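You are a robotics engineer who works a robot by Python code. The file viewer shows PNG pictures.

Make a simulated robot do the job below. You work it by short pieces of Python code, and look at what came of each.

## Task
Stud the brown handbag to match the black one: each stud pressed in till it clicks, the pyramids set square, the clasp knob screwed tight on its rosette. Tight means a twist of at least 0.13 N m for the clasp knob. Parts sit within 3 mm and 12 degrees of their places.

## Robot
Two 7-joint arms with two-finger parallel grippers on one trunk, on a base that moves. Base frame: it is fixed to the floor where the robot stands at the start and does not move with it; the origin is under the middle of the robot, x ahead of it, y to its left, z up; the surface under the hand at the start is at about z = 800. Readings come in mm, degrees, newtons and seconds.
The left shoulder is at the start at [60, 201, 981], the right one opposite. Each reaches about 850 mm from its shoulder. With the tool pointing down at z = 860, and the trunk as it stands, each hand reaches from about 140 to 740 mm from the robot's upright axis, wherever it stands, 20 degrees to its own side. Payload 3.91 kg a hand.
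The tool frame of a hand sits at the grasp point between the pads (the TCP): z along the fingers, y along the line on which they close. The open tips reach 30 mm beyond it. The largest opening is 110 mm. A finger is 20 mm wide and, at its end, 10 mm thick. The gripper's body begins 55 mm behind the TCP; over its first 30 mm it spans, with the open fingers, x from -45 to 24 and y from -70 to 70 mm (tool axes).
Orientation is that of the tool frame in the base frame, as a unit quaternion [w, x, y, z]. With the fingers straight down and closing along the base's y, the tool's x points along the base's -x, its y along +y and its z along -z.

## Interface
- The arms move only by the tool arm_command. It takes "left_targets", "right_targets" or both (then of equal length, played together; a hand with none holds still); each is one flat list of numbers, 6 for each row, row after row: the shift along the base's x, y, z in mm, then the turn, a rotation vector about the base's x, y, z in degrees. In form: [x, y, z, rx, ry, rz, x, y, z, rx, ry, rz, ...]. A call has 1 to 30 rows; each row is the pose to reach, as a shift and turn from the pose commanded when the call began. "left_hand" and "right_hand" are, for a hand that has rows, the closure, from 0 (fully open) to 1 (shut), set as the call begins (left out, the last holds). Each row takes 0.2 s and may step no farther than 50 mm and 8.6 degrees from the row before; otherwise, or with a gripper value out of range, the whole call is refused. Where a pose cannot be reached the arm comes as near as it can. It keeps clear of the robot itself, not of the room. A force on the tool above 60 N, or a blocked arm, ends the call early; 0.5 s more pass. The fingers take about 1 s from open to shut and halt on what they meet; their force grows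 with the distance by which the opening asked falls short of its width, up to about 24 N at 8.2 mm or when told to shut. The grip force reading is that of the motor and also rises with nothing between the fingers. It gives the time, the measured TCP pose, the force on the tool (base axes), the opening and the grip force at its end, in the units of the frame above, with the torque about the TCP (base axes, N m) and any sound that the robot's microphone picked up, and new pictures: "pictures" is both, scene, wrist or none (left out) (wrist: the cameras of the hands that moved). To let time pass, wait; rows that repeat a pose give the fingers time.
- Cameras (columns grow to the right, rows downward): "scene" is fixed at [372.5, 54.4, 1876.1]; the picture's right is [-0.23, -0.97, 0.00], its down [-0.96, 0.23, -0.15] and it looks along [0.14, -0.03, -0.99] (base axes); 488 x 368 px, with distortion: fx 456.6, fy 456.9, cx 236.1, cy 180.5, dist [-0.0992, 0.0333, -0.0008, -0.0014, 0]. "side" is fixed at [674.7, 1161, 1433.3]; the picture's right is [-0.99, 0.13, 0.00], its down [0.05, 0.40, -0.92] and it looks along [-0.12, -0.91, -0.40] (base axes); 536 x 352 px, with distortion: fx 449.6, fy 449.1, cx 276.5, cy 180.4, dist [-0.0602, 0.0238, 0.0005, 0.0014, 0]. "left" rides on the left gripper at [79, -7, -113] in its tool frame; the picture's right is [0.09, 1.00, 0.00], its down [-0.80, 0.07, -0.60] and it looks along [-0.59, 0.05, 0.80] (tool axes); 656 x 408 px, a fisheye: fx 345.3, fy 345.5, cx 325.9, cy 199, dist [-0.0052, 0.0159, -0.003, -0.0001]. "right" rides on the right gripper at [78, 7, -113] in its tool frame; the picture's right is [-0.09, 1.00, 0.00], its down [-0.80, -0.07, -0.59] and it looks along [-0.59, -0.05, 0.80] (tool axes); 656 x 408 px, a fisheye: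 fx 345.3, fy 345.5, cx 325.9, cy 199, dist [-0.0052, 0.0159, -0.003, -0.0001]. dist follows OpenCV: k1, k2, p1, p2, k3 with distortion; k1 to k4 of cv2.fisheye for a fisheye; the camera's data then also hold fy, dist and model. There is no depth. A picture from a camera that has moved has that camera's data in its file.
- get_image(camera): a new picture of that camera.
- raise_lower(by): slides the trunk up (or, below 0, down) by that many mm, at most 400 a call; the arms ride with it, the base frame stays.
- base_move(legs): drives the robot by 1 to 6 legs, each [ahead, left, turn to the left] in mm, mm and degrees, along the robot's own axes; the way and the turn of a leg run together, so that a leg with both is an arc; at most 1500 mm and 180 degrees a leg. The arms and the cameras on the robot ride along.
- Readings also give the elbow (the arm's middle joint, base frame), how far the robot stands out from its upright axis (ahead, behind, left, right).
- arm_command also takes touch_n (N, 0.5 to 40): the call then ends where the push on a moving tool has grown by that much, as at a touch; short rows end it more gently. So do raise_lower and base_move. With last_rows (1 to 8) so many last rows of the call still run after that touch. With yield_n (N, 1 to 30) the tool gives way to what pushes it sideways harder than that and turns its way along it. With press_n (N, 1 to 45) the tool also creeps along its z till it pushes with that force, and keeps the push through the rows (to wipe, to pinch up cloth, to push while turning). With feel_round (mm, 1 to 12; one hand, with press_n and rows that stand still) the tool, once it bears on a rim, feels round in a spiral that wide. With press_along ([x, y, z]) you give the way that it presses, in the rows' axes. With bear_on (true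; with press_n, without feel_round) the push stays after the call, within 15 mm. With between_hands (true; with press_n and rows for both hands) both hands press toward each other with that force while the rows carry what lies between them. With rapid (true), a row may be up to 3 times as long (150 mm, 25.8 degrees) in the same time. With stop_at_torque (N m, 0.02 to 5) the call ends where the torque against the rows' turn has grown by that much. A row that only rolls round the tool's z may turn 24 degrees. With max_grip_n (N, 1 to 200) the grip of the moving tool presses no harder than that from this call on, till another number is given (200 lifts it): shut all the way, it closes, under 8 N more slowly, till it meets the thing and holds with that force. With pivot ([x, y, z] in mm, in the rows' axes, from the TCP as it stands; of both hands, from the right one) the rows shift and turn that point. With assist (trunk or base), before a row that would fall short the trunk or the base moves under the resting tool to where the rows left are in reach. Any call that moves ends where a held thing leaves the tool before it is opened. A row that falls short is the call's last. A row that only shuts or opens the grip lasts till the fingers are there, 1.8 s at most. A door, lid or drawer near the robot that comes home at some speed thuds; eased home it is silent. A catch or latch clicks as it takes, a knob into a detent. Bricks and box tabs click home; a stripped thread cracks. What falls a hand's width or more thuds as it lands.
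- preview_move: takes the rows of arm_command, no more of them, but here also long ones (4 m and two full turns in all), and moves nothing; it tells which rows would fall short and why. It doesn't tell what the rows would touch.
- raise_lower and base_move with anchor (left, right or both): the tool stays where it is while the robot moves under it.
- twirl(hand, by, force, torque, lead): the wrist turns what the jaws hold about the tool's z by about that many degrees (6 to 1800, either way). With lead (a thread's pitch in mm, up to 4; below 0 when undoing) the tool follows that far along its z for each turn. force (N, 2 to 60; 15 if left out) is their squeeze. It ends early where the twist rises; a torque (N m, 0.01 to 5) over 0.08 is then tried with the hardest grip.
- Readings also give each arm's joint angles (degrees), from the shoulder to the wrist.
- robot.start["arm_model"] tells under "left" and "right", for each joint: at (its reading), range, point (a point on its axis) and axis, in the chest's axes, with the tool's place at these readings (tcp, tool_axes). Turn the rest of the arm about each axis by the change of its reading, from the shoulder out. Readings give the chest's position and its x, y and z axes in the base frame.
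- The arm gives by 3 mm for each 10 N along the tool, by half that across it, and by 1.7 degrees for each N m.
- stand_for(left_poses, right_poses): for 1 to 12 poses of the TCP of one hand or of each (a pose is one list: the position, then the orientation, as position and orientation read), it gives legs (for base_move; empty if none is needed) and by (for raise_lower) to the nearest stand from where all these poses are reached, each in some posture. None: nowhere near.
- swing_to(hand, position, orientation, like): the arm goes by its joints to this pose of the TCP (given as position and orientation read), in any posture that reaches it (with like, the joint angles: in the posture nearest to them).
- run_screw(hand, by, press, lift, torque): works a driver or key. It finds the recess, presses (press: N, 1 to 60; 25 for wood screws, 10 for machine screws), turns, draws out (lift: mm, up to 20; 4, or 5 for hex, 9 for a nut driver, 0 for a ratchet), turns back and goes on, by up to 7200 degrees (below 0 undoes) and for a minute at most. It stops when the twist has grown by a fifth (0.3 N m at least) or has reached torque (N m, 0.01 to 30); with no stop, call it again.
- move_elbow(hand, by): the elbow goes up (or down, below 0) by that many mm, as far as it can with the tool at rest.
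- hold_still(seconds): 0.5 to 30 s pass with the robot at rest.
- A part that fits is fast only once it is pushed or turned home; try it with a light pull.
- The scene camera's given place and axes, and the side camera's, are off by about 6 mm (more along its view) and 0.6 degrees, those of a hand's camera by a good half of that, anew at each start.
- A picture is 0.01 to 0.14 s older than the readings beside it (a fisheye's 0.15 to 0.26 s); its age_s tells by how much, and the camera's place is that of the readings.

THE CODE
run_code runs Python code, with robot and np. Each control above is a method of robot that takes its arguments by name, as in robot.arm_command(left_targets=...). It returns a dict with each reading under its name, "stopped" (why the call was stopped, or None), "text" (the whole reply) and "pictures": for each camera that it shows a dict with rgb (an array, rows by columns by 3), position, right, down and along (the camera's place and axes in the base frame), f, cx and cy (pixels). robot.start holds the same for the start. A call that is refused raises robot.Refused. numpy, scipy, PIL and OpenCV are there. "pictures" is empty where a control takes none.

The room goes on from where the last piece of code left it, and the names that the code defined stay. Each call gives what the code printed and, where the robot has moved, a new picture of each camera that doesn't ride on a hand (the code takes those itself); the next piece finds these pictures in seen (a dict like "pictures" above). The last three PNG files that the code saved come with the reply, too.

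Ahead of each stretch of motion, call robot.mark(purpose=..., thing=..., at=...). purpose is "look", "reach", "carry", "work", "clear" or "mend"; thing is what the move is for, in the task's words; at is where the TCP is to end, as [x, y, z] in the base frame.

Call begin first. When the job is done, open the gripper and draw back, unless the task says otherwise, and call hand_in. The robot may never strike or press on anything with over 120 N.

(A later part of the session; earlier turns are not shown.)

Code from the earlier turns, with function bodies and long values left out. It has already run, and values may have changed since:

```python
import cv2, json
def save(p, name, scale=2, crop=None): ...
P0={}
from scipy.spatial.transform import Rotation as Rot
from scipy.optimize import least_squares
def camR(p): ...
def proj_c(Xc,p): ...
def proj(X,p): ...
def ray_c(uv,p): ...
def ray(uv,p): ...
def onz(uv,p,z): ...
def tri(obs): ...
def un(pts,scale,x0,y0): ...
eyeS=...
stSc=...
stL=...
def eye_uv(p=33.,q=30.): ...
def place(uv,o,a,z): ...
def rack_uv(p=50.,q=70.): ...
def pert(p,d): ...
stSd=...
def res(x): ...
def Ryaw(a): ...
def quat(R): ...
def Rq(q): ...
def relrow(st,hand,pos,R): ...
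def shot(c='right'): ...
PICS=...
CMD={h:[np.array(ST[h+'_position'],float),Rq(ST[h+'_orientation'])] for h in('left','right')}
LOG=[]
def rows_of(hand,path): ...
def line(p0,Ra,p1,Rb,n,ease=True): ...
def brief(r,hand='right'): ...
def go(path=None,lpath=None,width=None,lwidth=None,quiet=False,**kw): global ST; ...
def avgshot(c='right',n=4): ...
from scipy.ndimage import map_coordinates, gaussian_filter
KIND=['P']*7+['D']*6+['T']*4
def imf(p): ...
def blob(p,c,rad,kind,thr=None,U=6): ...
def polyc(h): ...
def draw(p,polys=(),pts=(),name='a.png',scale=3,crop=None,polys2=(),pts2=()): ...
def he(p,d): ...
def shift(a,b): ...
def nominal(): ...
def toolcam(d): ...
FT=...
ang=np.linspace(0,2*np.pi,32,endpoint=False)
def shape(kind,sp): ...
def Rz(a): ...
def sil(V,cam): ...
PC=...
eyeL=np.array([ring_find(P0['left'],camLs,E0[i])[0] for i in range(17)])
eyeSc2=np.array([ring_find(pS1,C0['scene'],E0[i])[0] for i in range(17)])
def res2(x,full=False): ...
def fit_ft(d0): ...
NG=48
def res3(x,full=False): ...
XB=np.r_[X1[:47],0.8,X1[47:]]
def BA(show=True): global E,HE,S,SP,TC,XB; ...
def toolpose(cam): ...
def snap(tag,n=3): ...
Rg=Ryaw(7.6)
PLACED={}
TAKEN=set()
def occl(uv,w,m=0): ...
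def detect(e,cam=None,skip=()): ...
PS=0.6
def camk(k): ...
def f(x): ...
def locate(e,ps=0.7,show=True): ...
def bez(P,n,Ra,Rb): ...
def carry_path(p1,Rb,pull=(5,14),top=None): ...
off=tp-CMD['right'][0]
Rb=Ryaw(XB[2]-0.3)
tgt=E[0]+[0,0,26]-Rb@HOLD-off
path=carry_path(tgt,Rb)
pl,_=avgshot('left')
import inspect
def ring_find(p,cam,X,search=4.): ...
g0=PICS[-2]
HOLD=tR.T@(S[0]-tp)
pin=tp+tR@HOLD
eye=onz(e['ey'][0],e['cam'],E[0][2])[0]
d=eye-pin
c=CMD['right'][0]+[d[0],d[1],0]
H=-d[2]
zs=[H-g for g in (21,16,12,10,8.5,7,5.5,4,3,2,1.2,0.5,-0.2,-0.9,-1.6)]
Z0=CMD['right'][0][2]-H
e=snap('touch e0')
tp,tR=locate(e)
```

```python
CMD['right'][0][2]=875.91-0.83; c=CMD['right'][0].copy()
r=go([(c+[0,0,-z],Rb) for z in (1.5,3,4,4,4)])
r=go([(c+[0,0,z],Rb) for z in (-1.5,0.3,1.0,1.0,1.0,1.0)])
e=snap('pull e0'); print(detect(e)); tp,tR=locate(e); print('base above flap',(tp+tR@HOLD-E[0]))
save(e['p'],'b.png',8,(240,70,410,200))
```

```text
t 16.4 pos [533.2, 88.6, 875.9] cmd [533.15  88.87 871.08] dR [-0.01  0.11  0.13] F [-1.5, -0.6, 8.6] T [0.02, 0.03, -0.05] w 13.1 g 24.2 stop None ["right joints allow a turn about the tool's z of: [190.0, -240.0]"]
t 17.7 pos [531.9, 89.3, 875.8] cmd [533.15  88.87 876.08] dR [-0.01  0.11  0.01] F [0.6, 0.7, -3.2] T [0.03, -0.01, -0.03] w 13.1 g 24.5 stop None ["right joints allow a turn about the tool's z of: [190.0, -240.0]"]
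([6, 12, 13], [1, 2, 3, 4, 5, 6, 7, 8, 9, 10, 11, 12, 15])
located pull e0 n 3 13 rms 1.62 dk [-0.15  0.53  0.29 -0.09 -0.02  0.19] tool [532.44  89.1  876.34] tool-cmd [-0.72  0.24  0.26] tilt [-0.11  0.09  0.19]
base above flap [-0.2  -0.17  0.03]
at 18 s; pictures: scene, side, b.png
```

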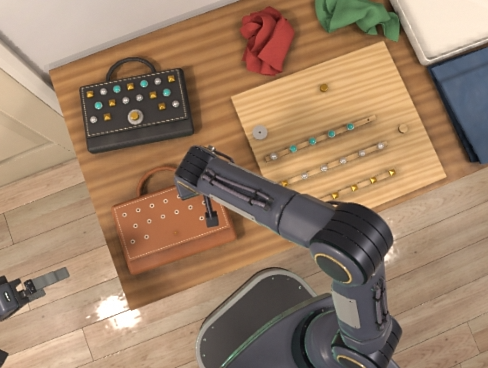

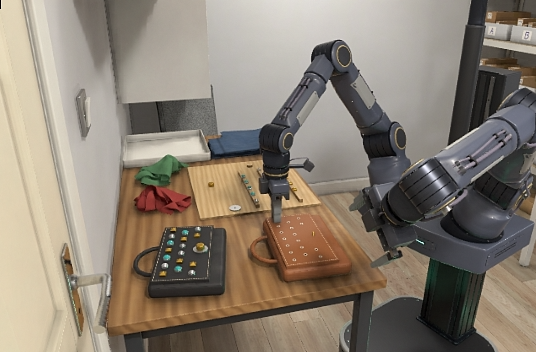

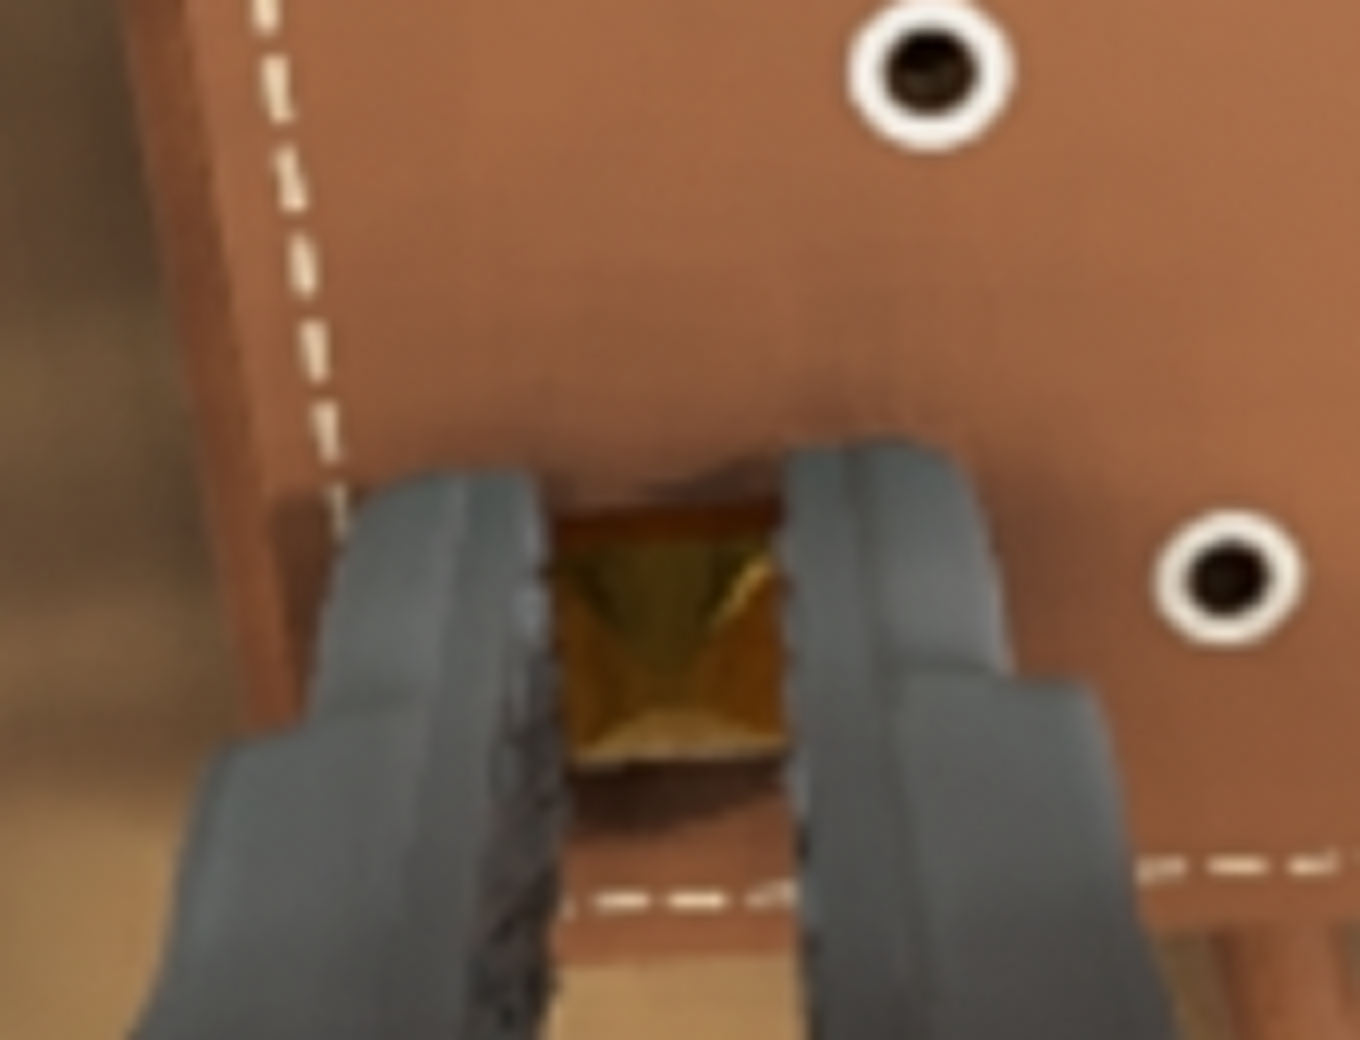

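```python
PICS[-1]['ey']={}; PICS[-1]['st']={}
robot.mark(purpose='clear',thing='pyramid stud',at=list(map(float,E[0]+[0,0,45])))
r=go([(c+[0,0,-0.2],Rb)],width=24); PLACED[0]=0
OFF_R=np.array([-0.7,-0.9,0.8]); OFF_B=np.array([-0.6,0.35,0.8])
Rg=Ryaw(XB[8]-0.25)
def reach(i,h=16):
    robot.mark(purpose='reach',thing=NAME[KIND[i]],at=list(map(float,S[i]+[0,0,32])))
    tgt=S[i]+[0,0,31.7+h]-OFF_R; p0,Ra=CMD['right']; a=p0+[0,0,10]
    path=[(a,Ra)]+bez([a,[a[0],a[1],922],[*(tgt[:2]+(p0[:2]-tgt[:2])*0.08),max(905,tgt[2]+35)],tgt],None,Ra,Rg)
    r=go(path)
    e=snap('hover s%d'%i); detect(e); locate(e); return e
NAME={'P':'pyramid stud','D':'silver dome stud','T':'turquoise stud'}
e=reach(12)
cam=e['cam']
draw(e['p'],list(e['st'].values()),list(e['ey'].values()),'a.png',3,(0,0,656,290)); save(e['p'],'b.png',8,(180,80,380,200))
```

```text
t 18.7 pos [533.2, 89.3, 876.9] cmd [533.15  88.87 874.88] dR [-0.12  0.22  0.13] F [-0.7, 0.2, 0.5] T [-0.01, 0.03, 0.01] w 24.0 g 0.0 stop None ["right joints allow a turn about the tool's z of: [190.0, -240.0]"]
t 20.7 pos [573.2, -82.4, 873.3] cmd [571.29 -81.42 868.27] dR [0.21 0.24 0.19] F [0.6, 0.6, -0.1] T [-0.02, -0.01, 0.0] w 24.0 g 0.1 stop None ["right joints allow a turn about the tool's z of: [220.0, -210.0]"]
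located hover s12 n 5 0 rms 0.66 dk [-0.83 -0.15 -0.68  0.05  0.02 -0.1 ] tool [573.53 -82.97 872.24] tool-cmd [ 2.24 -1.55  3.97] tilt [ 0.23  0.27 -0.07]
at 21 s; pictures: scene, side, a.png, b.png
```

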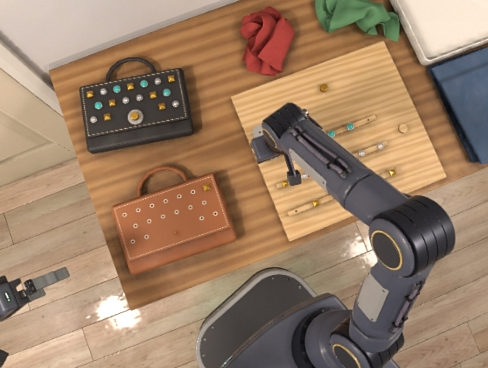

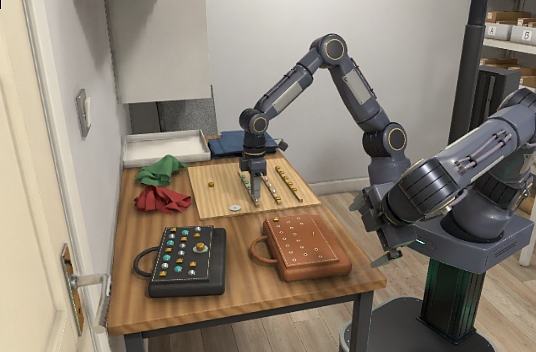

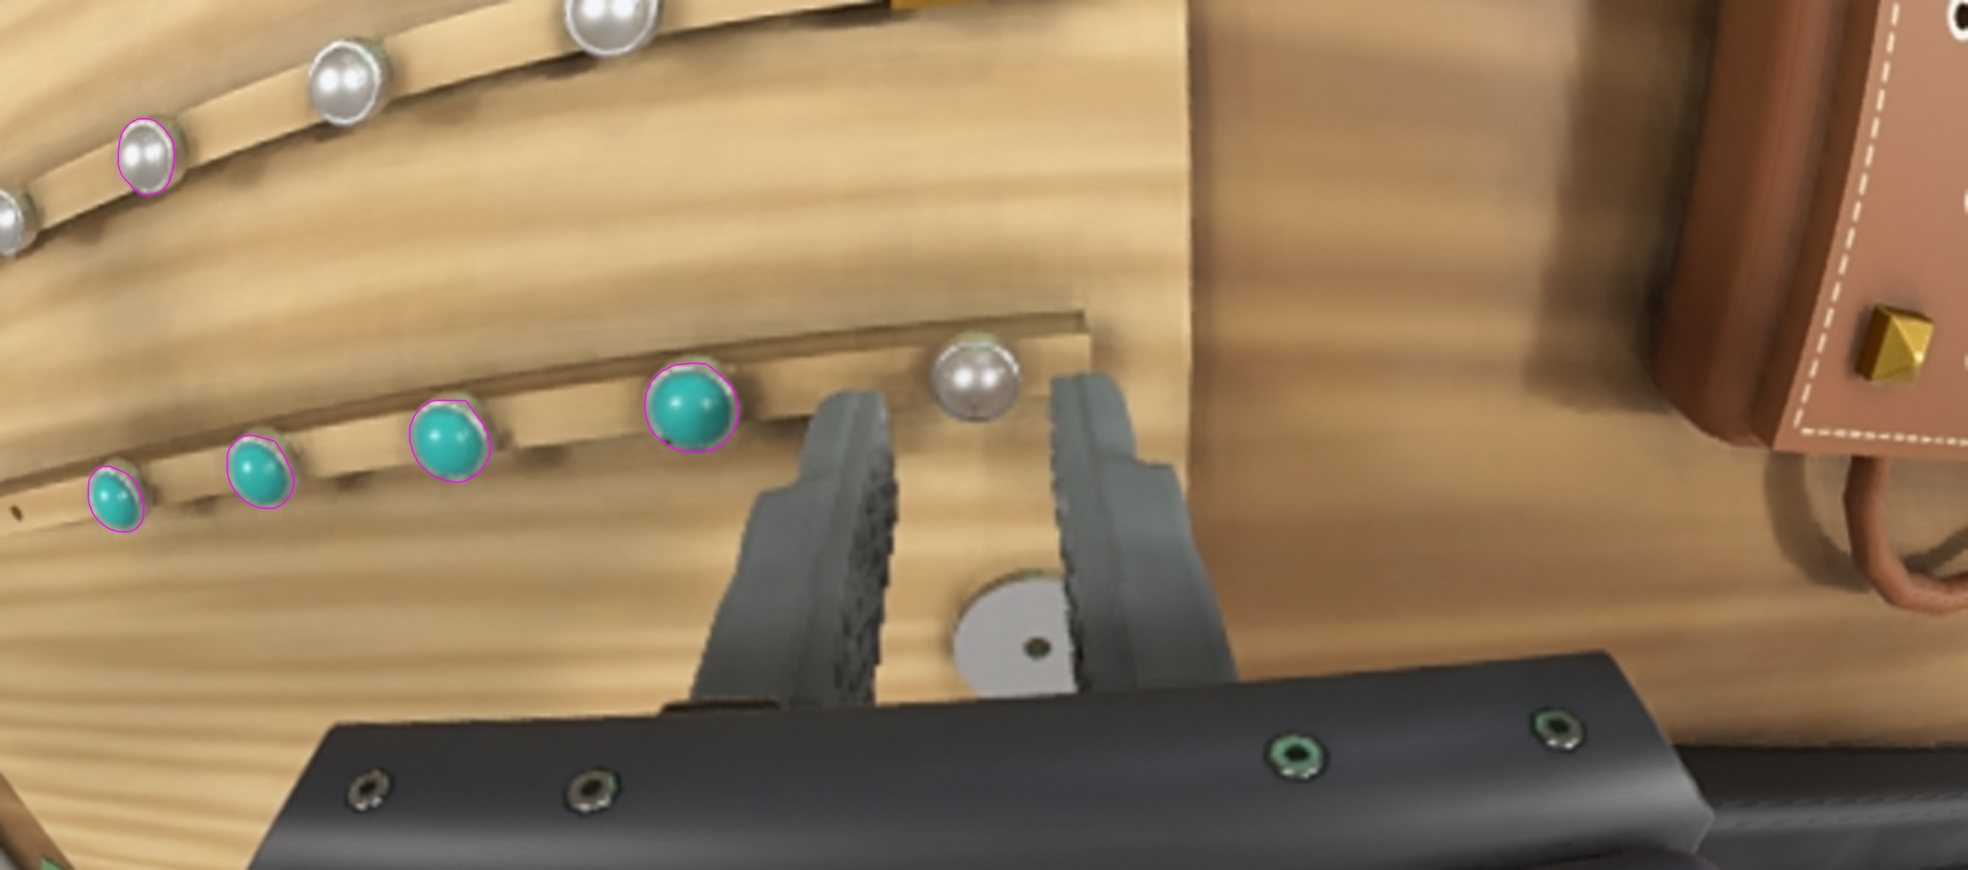

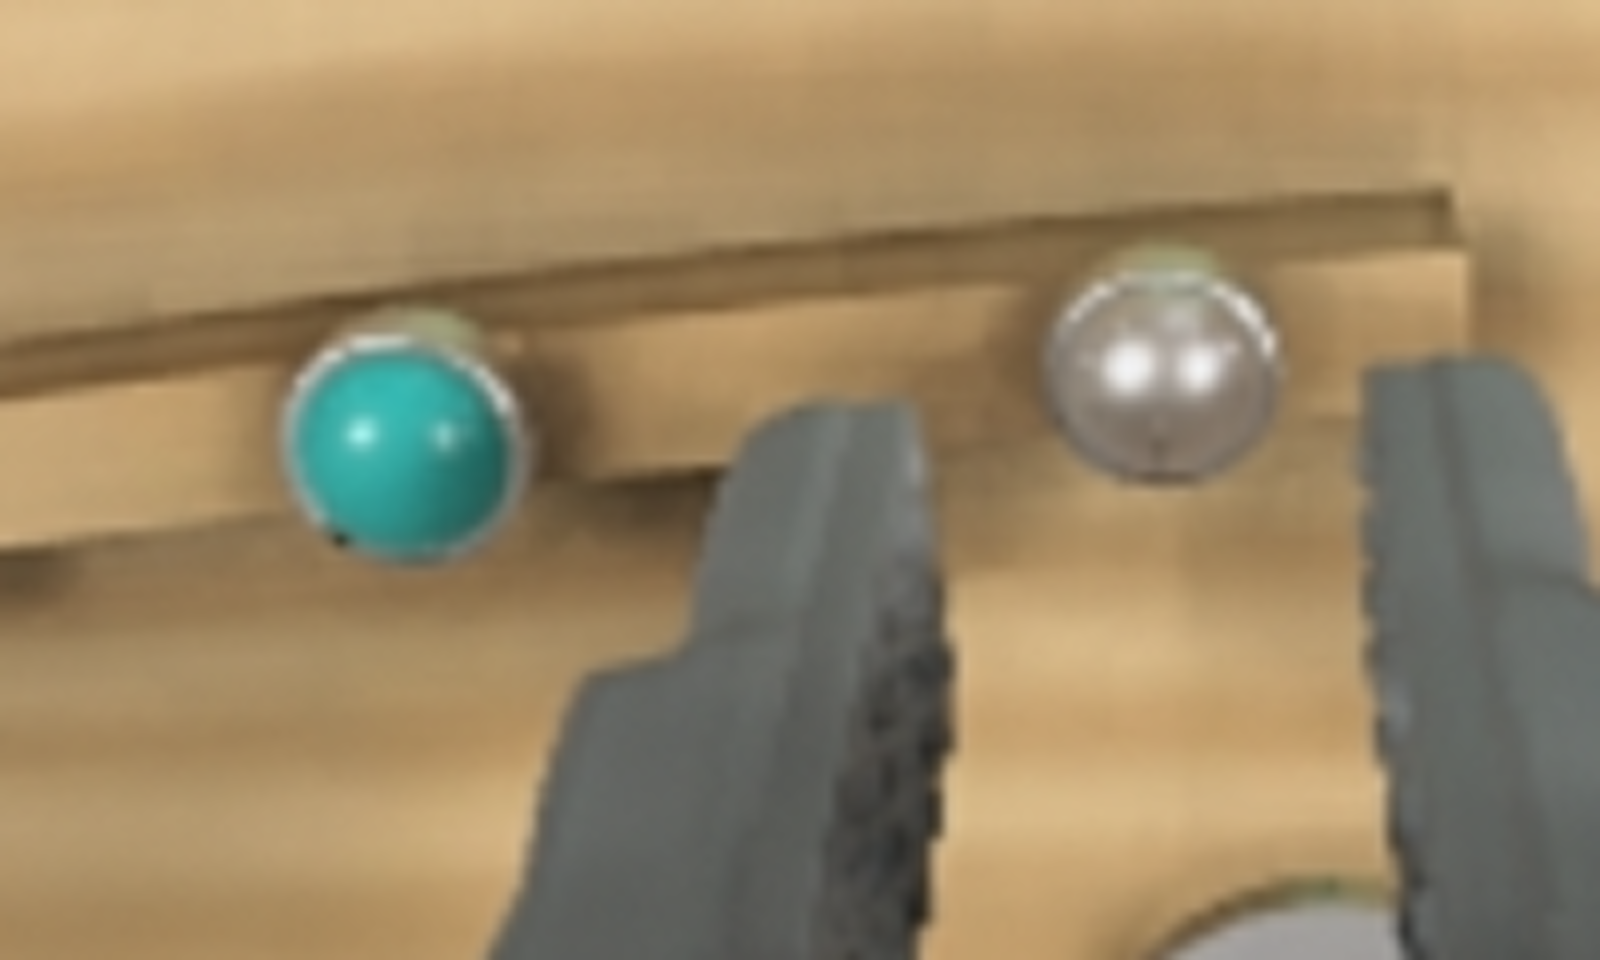

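```python
def shape(kind,sp):
    if kind=='P':
        a,h1,h2=sp[:3]; sq=np.array([(-1,-1),(-1,1),(1,1),(1,-1)],float)
        return np.vstack([np.c_[sq*a,np.zeros(4)],np.c_[sq*a,np.full(4,h1)],np.c_[sq*1.2,np.full(4,h2)]])
    r_,h1,h2=sp[3:6] if kind=='D' else sp[6:9]
    V=[np.c_[r_*np.cos(ang),r_*np.sin(ang),0*ang+h1]]
    for ph in np.radians([20,40,60,80]):
        rr=(r_-1)*np.cos(ph); V.append(np.c_[rr*np.cos(ang),rr*np.sin(ang),0*ang+h1+(h2-h1)*np.sin(ph)])
    return np.vstack(V)
def outline(p,cam,X,kind,w,rng=4.,yaw=None,base=None):
    """shift of the model outline that fits the colour edge; returns the shifted polygon, rms"""
    V=shape(kind,SP)@Rz(XB[8] if yaw is None else yaw).T+X; h=sil(V,cam); c0,A=polyc(h); im=imf(p)
    L=np.r_[0,np.cumsum(np.linalg.norm(np.diff(np.vstack([h,h[:1]]),axis=0),axis=1))]; t=np.linspace(0,L[-1],48,endpoint=False)+.01
    hh=np.vstack([h,h[:1]]); P=np.c_[np.interp(t,L,hh[:,0]),np.interp(t,L,hh[:,1])]
    T=np.roll(P,-1,0)-np.roll(P,1,0); N=np.c_[T[:,1],-T[:,0]]; N/=np.linalg.norm(N,axis=1)[:,None]; N*=np.sign(((P-c0)*N).sum(1))[:,None]
    ratio=np.log((im[...,2]+8)/(im[...,0]+8))
    ratio=-ratio if kind=='P' else np.minimum(ratio,-0.05)
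    ok=np.array([(not occl(a,w,1.0)) and 3<a[0]<652 and 3<a[1]<404 for a in P])
    if kind!='P':
        dn=proj(X,cam)[0]-proj(X+[0,0,4.5],cam)[0]; dn/=np.linalg.norm(dn)+1e-9; ok&=(N@dn<0.6)
    if ok.sum()<20: return None,9
    P,N=P[ok],N[ok]; sh=np.zeros(3)
    g=np.arange(-rng,rng+.01,.5); best=-9
    for dx in g:
        for dy in g:
            Q=P+[dx,dy]; a=map_coordinates(ratio,(Q-1.2*N).T[::-1],order=1,mode='nearest'); b=map_coordinates(ratio,(Q+1.2*N).T[::-1],order=1,mode='nearest')
            sc=np.minimum(a-b,.35).mean()
            if sc>best: best=sc; sh[:2]=dx,dy
    ss=np.arange(-3,3.01,.25)
    for it in range(2):
        Q=P+sh[:2]+sh[2]*N; pr=np.array([map_coordinates(ratio,(Q+s_*N).T[::-1],order=1,mode='nearest') for s_ in ss]).T
        gr=np.maximum(-np.gradient(pr,axis=1),0)**2*np.exp(-ss**2/(2*1.6**2)); d=(gr*ss).sum(1)/(gr.sum(1)+1e-12)
        Am=np.c_[N,np.ones(len(N))]; wt=np.ones(len(N))
        for k in range(4):
            x=np.linalg.lstsq(np.vstack([Am*wt[:,None],[0,0,1.5]]),np.r_[d*wt,-1.5*sh[2]],rcond=None)[0]; rs=d-Am@x; wt=1/np.sqrt(1+(rs/.4)**2)
        sh+=x
    rad=np.sqrt(A/np.pi)
    return c0+sh[:2]+(h-c0)*(1+sh[2]/rad), (float(np.sqrt((rs**2).mean())) if best>0.06 else 9)
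def detect(e,cam=None,skip=()):
    cam=cam or he(e['p'],HE); e['st']={}; e['ey']={}; w=e.get('w',110)
    for i in range(17):
        if i not in e.setdefault('taken',set(TAKEN)) and i not in skip:
            X=S[i]+[0,0,4]; c=proj(X,cam)[0]; rad=8*345/np.linalg.norm(X-cam['position'])
            if (X-cam['position'])@cam['along']>0 and not occl(c,w,rad*0.6) and rad<c[0]<656-rad and rad<c[1]:
                h,rms=outline(e['p'],cam,S[i],KIND[i],w)
                if rms<0.7: e['st'][i]=h
        if i not in e.setdefault('placed',set(PLACED)):
            c=proj(E[i],cam)[0]; rad=5*345/np.linalg.norm(E[i]-cam['position'])
            if not occl(c,w,rad):
                u,sc=ring_find(e['p'],cam,E[i])
                if sc>0.8: e['ey'][i]=u
    return list(e['st']),list(e['ey'])
SP[3:]=[7.5,4.5,8.5,8,4.5,8.5]; XB[18:27]=SP
src=inspect.getsource(res3) if False else None
SPP=np.array([7,4.5,9,7.5,4.5,8.5,8,4.5,8.5]); SPS=np.array([1,.5,1,.7,.3,1,.7,.3,1])
def res3(x,full=False):
    bag=x[0:6]; rk=x[6:12]; d=x[12:18]; sp=x[18:27]; ft=x[27:29]; gap=x[47]
    E=place(eye_uv(bag[4],bag[5]),bag[:2],bag[2],bag[3]); S=place(rack_uv(rk[4],rk[5]),rk[:2],rk[2],rk[3])
    r={}; tc=toolcam(d); SH={k:shape(k,sp)@Rz(rk[2]).T for k in 'PDT'}
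    r['ft']=np.array([(proj([sx*ft[0],y+np.sign(y)*gap,ft[1]],tc)[0]-u)/(.4 if sx>0 or abs(y)>50 else np.array([.4,2])) for u,(sx,y) in FT]).ravel()
    r['prior']=np.r_[d/[2,2,3,.3,.3,.3],(ft-[10,30])/[.5,.3],(sp-SPP)/SPS,gap/1.]
    o=[pert(P0[c],x[29+6*i:35+6*i]) for i,c in enumerate(['scene','side','left'])]
    r['oth']=np.r_[((proj(E,o[0])-eyeSc2)/.2).ravel(),((proj(E,o[1])-eyeS)/.4).ravel(),((proj(E,o[2])-eyeL)/.15).ravel(),
       ((proj(S+[0,0,4],o[0])-stSc)/.5).ravel(),((proj(S+[0,0,4],o[1])-stSd)/.6).ravel(),((proj(S+[0,0,4],o[2])-stL)/.7).ravel(),x[29:47]/np.array([4,4,6,.4,.4,.4]*2+[2,2,3,.25,.25,.25])]
    for k,e in enumerate(PICS):
        dk=x[NG+6*k:NG+6+6*k]; cam=he(pert(e['p'],dk),d); rr=[dk/np.array([PS]*3+[PS*.1]*3)]
        if e.get('ey'): ii=list(e['ey']); rr.append(((proj(E[ii],cam)-np.array([e['ey'][i] for i in ii]))/.2).ravel())
        for i,h in e.get('st',{}).items():
            c,A=polyc(h); cm,Am=polyc(sil(SH[KIND[i]]+S[i],cam))
            rr.append(np.r_[(cm-c)/.4,(np.sqrt(Am)-np.sqrt(A))/1.])
        if k==2:
            for i,u in PC.items():
                V=np.vstack([SH['P'][[0,1,4,5,6,7]],[0,0,sp[2]]])+S[i]; rr.append(((proj(V,cam)-u)/.4).ravel())
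        r[k]=np.concatenate(rr)
    return r if full else np.concatenate(list(r.values()))
print([ (k,a['tag']) for k,a in enumerate(PICS)])
for k,a in enumerate(PICS):
    if k in(1,7): continue
    a['taken']=set() if k<3 else {0}; a['placed']=set() if k<6 else {0}
    print(k,detect(a,a.get('cam') or camk(k)))
BA()
e=PICS[-1]; locate(e); print(detect(e,e['cam'])); locate(e)
draw(e['p'],list(e['st'].values()),list(e['ey'].values()),'a.png',5,(0,0,400,200),polys2=[sil(shape(KIND[i],SP)@Rz(XB[8]).T+S[i],e['cam']) for i in range(6,17)])
```

```text
[(0, 'start'), (1, 'turned'), (2, 'hover s0'), (3, 'touch s0'), (4, 'gripped s0'), (5, 'hover e0'), (6, 'touch e0'), (7, 'pull e0'), (8, 'hover s12')]
0 ([0, 1, 2, 3, 4, 5, 7, 8, 9, 10, 11, 13, 14], [0, 1, 2, 3, 4, 7, 8, 9, 10, 13, 14])
2 ([0, 1, 2, 3, 4, 5, 6, 8, 9, 10, 11], [1, 2, 3, 4, 7, 8, 9, 13, 14])
3 ([1, 2, 3, 4, 10, 11], [7, 8, 13, 14])
4 ([1, 2, 3, 4, 10, 11], [7, 8, 13, 14])
5 ([6, 7, 12, 13, 14], [0, 1, 2, 3, 4, 5, 6, 7, 8, 9, 10, 11, 12, 15, 16])
6 ([6, 12, 13], [1, 2, 3, 4, 5, 6, 7, 8, 9, 10, 11, 12, 15])
8 ([8, 9, 12, 13, 14, 15, 16], [])
0.6 77.62563078423878 603 {'ft': 0.98, 'prior': 0.93, 'oth': 0.45, 0: 0.73, 1: 0.0, 2: 0.69, 3: 0.47, 4: 0.48, 5: 0.35, 6: 0.41, 7: 0.0, 8: 0.43}
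bag [491.97 184.67   5.56 844.54  32.98  31.95] [0.55 0.51 0.08 0.76 0.07 0.07]
rack [ 432.37 -101.3     7.88  821.55   49.98   69.82] [0.44 0.3  0.08 0.79 0.1  0.14]
he [ 0.88  2.74  1.5   0.1   0.08 -0.47] [0.19 0.31 0.66 0.07 0.06 0.07]
shape [ 6.74  4.38  8.89  7.58  4.52  8.7   8.42  5.19 10.38  9.69 30.05] 0.8429424060933112 [0.06 0.25 0.4  0.14 0.21 0.59 0.2  0.35 0.94 0.12 0.3 ]
[[ 1.38 -0.14 -0.24 -0.08 -0.02  0.07]
 [ 0.   -0.    0.   -0.    0.   -0.  ]
 [-0.44 -0.06  0.14  0.02  0.   -0.03]
 [ 0.08  0.88 -0.49  0.04  0.   -0.02]
 [ 0.14 -0.55  0.92  0.01 -0.01 -0.02]
 [ 0.53 -0.27 -0.29 -0.02  0.02 -0.02]
 [-0.27  0.1   0.11 -0.   -0.    0.07]
 [-0.    0.    0.   -0.   -0.   -0.  ]
 [-0.76 -0.03 -0.07  0.02  0.02 -0.05]]
located hover s12 n 7 0 rms 0.42 dk [-0.73 -0.04 -0.03  0.03  0.03 -0.06] tool [573.41 -82.75 872.9 ] tool-cmd [ 2.13 -1.32  4.63] tilt [ 0.23  0.27 -0.  ]
([8, 9, 12, 13, 14, 15, 16], [])
located hover s12 n 7 0 rms 0.43 dk [-0.81  0.05  0.12  0.01  0.   -0.06] tool [573.39 -82.7  873.08] tool-cmd [ 2.1  -1.28  4.81] tilt [ 0.2   0.25 -0.  ]
at 21 s; pictures: a.png
```

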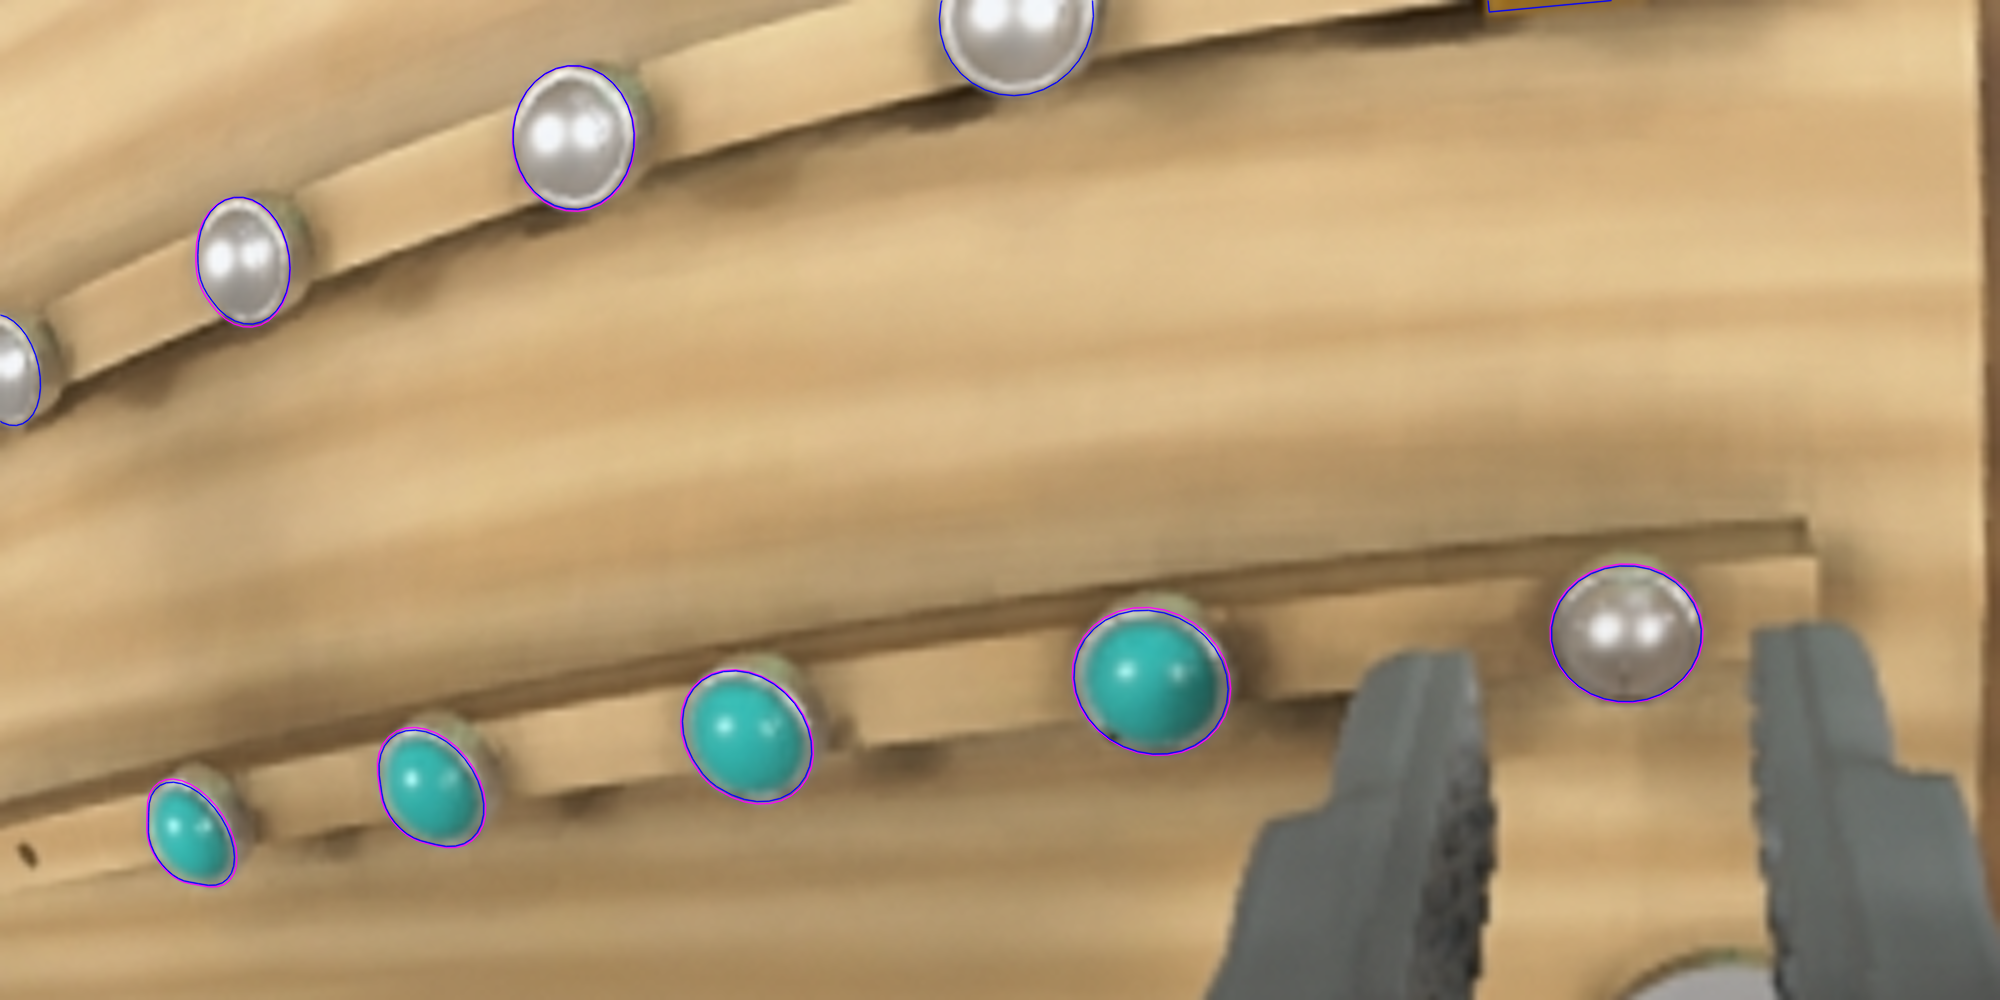

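```python
for l in LOG: 
    r=l['r']; print(r['time'],np.array(r['right_position'])-l['cmd'],r['chest position'],r['right_joint angles'],r['robot x, y, heading'],r['trunk travel left (down, up)'])
q,_=avgshot(n=1); print(shift(e['p']['rgb'],q['rgb']),q['position'],e['p']['position'])
print(LOG[-1]['r']['text'])
```

```text
4.5 [ 0.4 -1.7  1.3] [2.6, 0.4, 980.4] [-2.2, 6.3, -13.3, 123.8, -24.4, 48.7, 25.0] [-0.3, -0.2, 27.9] [-425.0, 165.0]
7.7 [ 0.   -1.25  5.9 ] [2.7, 0.5, 980.4] [-0.9, 11.7, -14.3, 125.8, -25.7, 40.9, 26.2] [-0.3, -0.2, 27.9] [-425.0, 165.0]
8.5 [-0.8  -0.25 -0.2 ] [2.6, 0.5, 980.4] [-0.9, 11.5, -14.3, 125.9, -25.7, 41.0, 26.1] [-0.3, -0.2, 27.9] [-425.0, 165.0]
9.3 [-0.6  -0.85  0.8 ] [2.7, 0.5, 980.4] [-0.8, 11.5, -14.3, 125.8, -25.6, 41.2, 25.9] [-0.3, -0.2, 27.9] [-425.0, 165.0]
11.7 [-1.65  0.29  1.  ] [1.3, 2.0, 981.5] [-13.4, 35.1, -6.2, 87.6, -18.6, 61.5, 40.0] [-0.3, -0.2, 27.9] [-425.0, 165.0]
15.4 [ 0.05 -0.17  2.01] [1.5, 2.1, 981.4] [-12.6, 37.2, -6.7, 89.4, -18.9, 57.5, 40.5] [-0.3, -0.2, 27.9] [-425.0, 165.0]
16.4 [ 0.05 -0.27  4.82] [2.1, 1.4, 980.3] [-12.5, 37.4, -6.7, 89.2, -18.8, 57.5, 40.3] [-0.3, -0.3, 27.9] [-425.0, 165.0]
17.7 [-1.25  0.43 -0.28] [2.0, 2.3, 980.0] [-12.7, 37.2, -6.7, 89.5, -18.9, 57.5, 40.5] [-0.3, -0.2, 27.9] [-425.0, 165.0]
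18.7 [0.05 0.43 2.02] [1.8, 2.3, 980.1] [-12.7, 37.1, -6.7, 89.5, -18.9, 57.6, 40.5] [-0.3, -0.2, 27.9] [-425.0, 165.0]
20.7 [ 1.91 -0.98  5.03] [1.8, 1.9, 980.1] [6.2, 26.9, -10.1, 94.7, -17.9, 54.9, 15.0] [-0.3, -0.2, 27.9] [-425.0, 165.0]
(array([0.01, 0.  ]), 0.983) [496.8 -86.5 985.9] [496.8 -86.5 985.9]
time: 20.7
left_position: [395.0, 439.6, 999.3]
left_orientation: [0.046, -0.123, 0.925, -0.355]
left_wrist_force: [-0.4, 0.6, 0.4]
left_torque: [-0.03, 0.04, 0.02]
left_width: 110.2
left_finger_force: 0.2
left_joint angles: [9.0, 40.6, 3.2, 58.2, 17.8, 92.6, -18.6]
left_elbow: [95.6, 416.6, 1207.3]
right_position: [573.2, -82.4, 873.3]
right_orientation: [-0.002, -0.068, 0.998, 0.002]
right_wrist_force: [0.6, 0.6, -0.1]
right_torque: [-0.02, -0.01, 0.0]
right_width: 24.0
right_finger_force: 0.1
right_joint angles: [6.2, 26.9, -10.1, 94.7, -17.9, 54.9, 15.0]
right_elbow: [338.9, -185.6, 1257.6]
right joints allow a turn about the tool's z of: [220.0, -210.0]
trunk travel left (down, up): [-425.0, 165.0]
robot x, y, heading: [-0.3, -0.2, 27.9]
stands out: [634.0, 287.0, 391.0, 403.0]
chest position: [1.8, 1.9, 980.1]
chest axes: [[0.8835, 0.4684, -0.0022], [-0.4684, 0.8835, 0.0], [0.002, 0.001, 1.0]]
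at 21 s; pictures: none, as the robot has not moved
```

```python
GZ=31.7
def stud_world(e,i):
    X=S[i].copy()
    if i in e['st']:
        c=polyc(e['st'][i])[0]; cm=polyc(sil(shape(KIND[i],SP)@Rz(XB[8]).T+X,e['cam']))[0]
        X[:2]+=(onz(c,e['cam'],X[2]+4)-onz(cm,e['cam'],X[2]+4))[0,:2]*0.7
    return X
def descend(e,i):
    X=stud_world(e,i); d=X+[0,0,GZ]-e['tp']; print('step',d,'own offset',X-S[i])
    c,Ra=CMD['right']; H=-d[2]; n=max(3,int(np.ceil((H-2.5)/5)))
    zs=list(np.linspace(0,H-2.5,n+1)[1:])+[H-0.8,H]
    r=go([(c+[d[0]*min(1,(k+1)/2),d[1]*min(1,(k+1)/2),-z],Ra) for k,z in enumerate(zs)],touch_n=3)
    e=snap('at s%d'%i); detect(e,skip=(i,)); locate(e); hold=e['tR'].T@(X-e['tp']); print('stud in tool',hold)
    return e,X,hold,r
e,X,hold,r=descend(e,12)
save(e['p'],'b.png',8,(240,90,410,220))
```

```text
step [ -2.73   0.55 -19.83] own offset [-0.04  0.01  0.  ]
t 22.5 pos [568.3, -80.5, 851.0] cmd [568.55 -80.87 848.44] dR [0.21 0.24 0.19] F [0.3, -0.9, 0.1] T [0.01, 0.01, 0.0] w 24.0 g 0.1 stop stopped in row 6 (right hand): the force on the tool changed by as much as was asked; the commanded pose now lies on the row's line, as far along as the tool got ["right joints allow a turn about the tool's z of: [220.0, -210.0]", "stopped in row 6 (right hand): the force on the tool changed by as much as was asked; the commanded pose now lies on the row's line, as far along as the tool got"]
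located at s12 n 7 0 rms 0.52 dk [ 0.6  -0.33  0.26 -0.01 -0.07 -0.05] tool [567.33 -81.4  852.33] tool-cmd [-1.22 -0.54  3.89] tilt [0.11 0.23 0.03]
stud in tool [-3.31 -1.25 30.77]
at 22 s; pictures: scene, side, b.png
```

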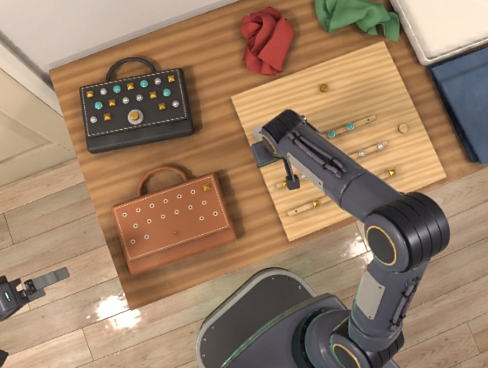

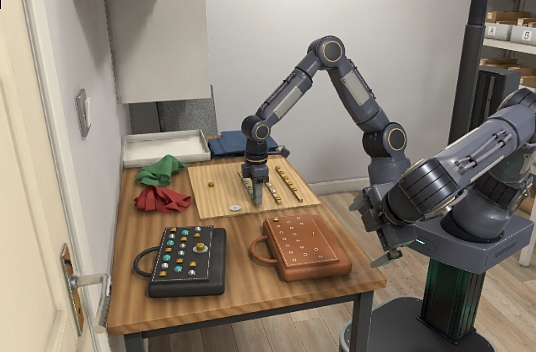

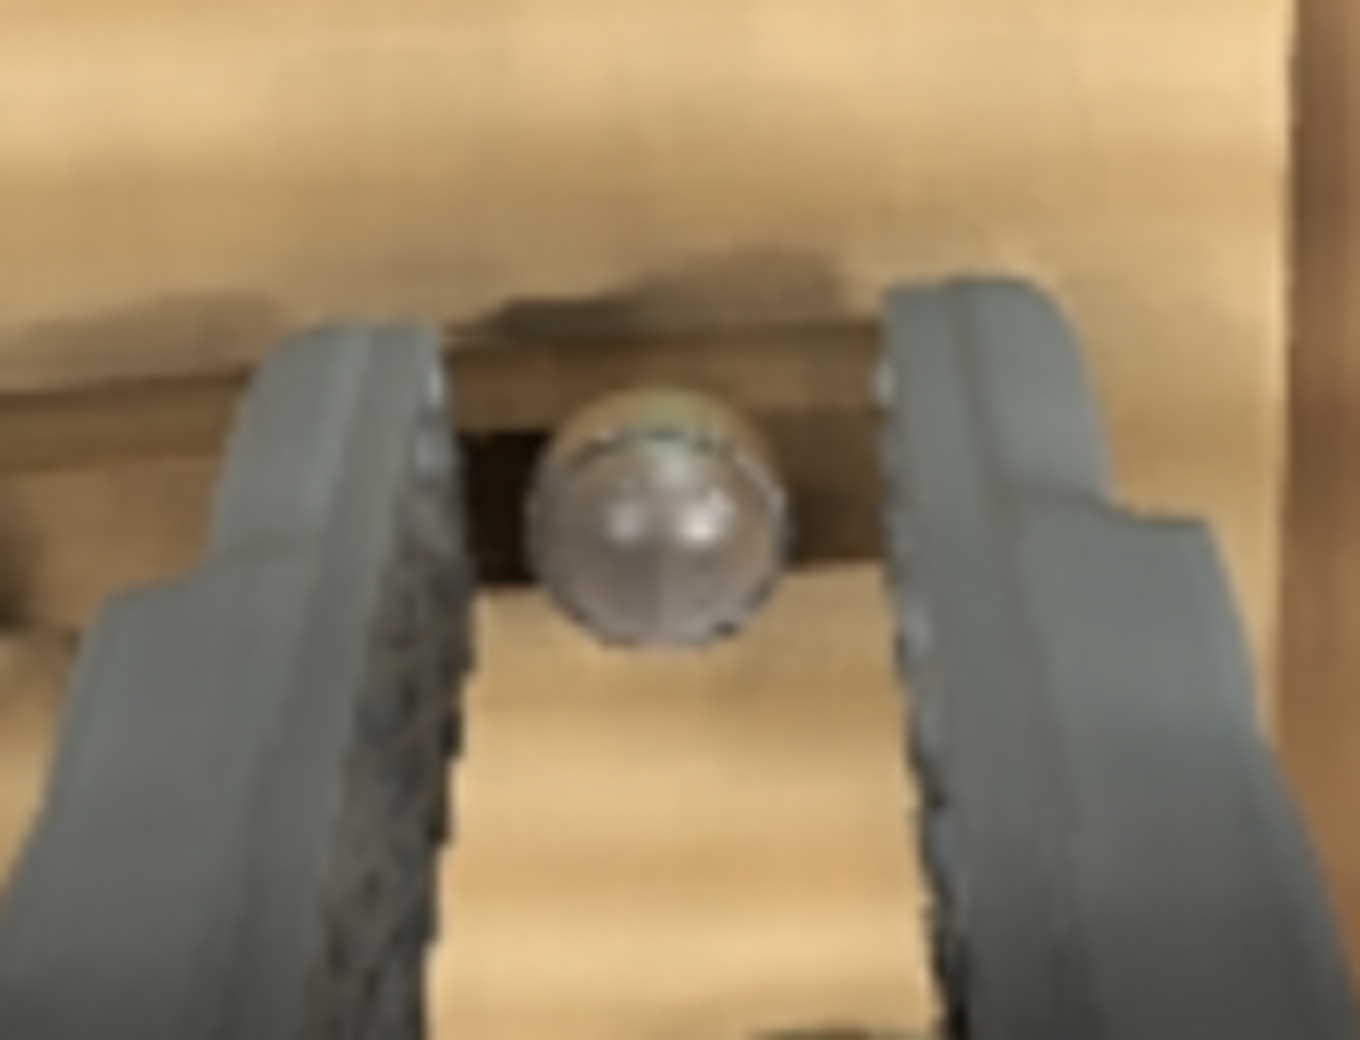

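```python
CMD['right'][0][2]=e['tp'][2]-0.8
d=X+[0,0,GZ]-e['tp']; c,Ra=CMD['right']; print(d)
r=go([(c+d*[.6,.6,1],Ra),(c+d,Ra)])
e=snap('at s12'); detect(e,skip=(12,)); locate(e); hold=e['tR'].T@(X-e['tp']); print('stud in tool',hold)
if np.abs(hold-[0,0,GZ]).max()<0.8:
    r=go([tuple(CMD['right'])],width=0)
    e=snap('gripped s12'); detect(e,skip=(12,)); locate(e); hold=e['tR'].T@(X-e['tp']); print('stud in tool',hold)
save(e['p'],'b.png',8,(240,90,410,220))
```

```text
[ 3.33 -0.74  0.91]
t 23.1 pos [571.8, -81.5, 852.1] cmd [571.88 -81.61 852.45] dR [0.21 0.24 0.19] F [-0.1, -0.2, -0.9] T [-0.01, 0.0, 0.04] w 24.0 g 0.2 stop None ["right joints allow a turn about the tool's z of: [220.0, -210.0]"]
located at s12 n 6 0 rms 0.93 dk [-2.37  0.47  0.4   0.   -0.01 -0.05] tool [569.53 -81.59 852.43] tool-cmd [-2.35  0.02 -0.02] tilt [ 0.15  0.19 -0.01]
stud in tool [-1.13 -0.79 30.87]
at 23 s; pictures: scene, side, b.png
```

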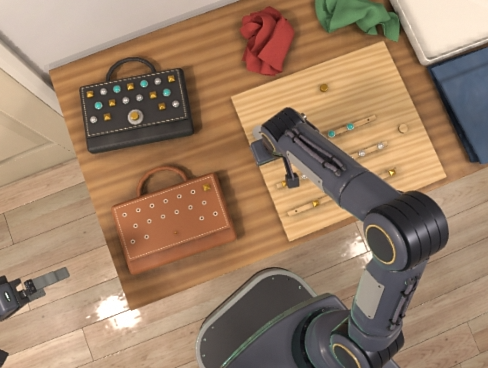

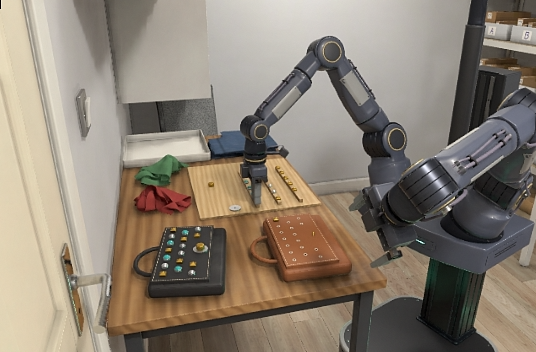

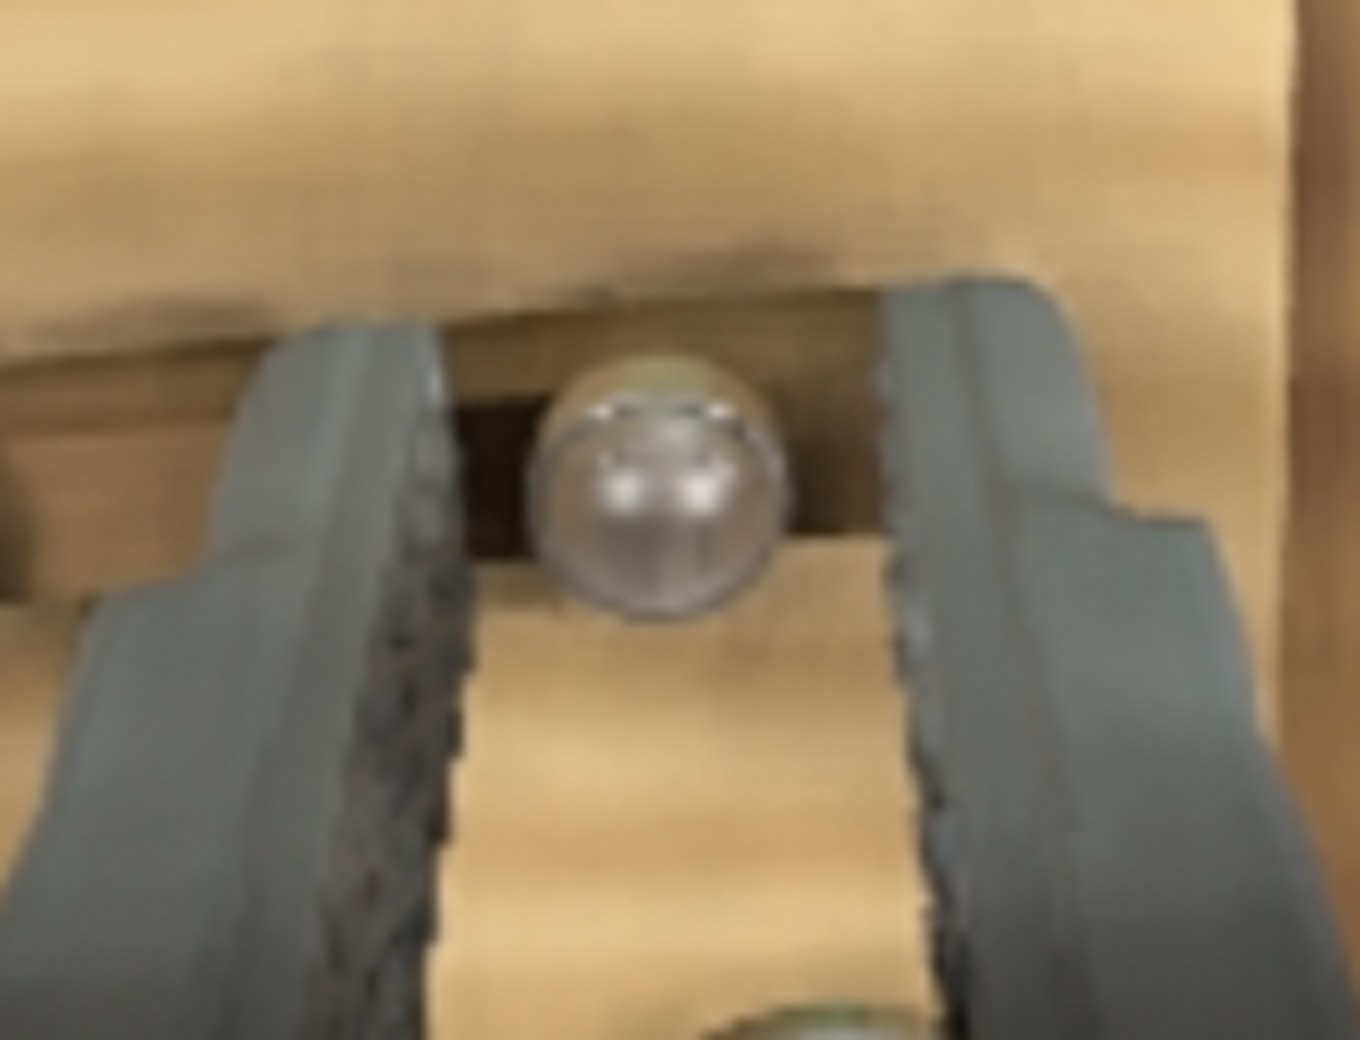

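```python
q,_=avgshot(n=1); print(shift(e['p']['rgb'],q['rgb']),q['position'],e['p']['position'])
ST=robot.hold_still(seconds=0.5); brief(ST)
PICS[-1]['st']={}
e=snap('at s12'); detect(e,skip=(12,)); locate(e); hold=e['tR'].T@(X-e['tp']); print('stud in tool',hold, e['p']['position'])
save(e['p'],'b.png',8,(240,90,410,220))
```

```text
(array([-0.01, -0.01]), 0.968) [494.4 -85.7 964.9] [494.4 -85.7 964.9]
t 23.6 pos [571.7, -81.5, 852.1] cmd [571.88 -81.61 852.45] dR [0.21 0.24 0.19] F [-0.1, -0.1, 0.0] T [0.03, 0.01, -0.01] w 24.0 g 0.1 stop None []
located at s12 n 6 0 rms 0.56 dk [-0.7   0.55  0.51  0.01 -0.03 -0.05] tool [571.03 -81.5  852.55] tool-cmd [-0.85  0.11  0.1 ] tilt [ 0.15  0.18 -0.01]
stud in tool [ 0.36 -0.68 31.  ] [494.2 -85.7 964.9]
at 24 s; pictures: scene, side, b.png
```

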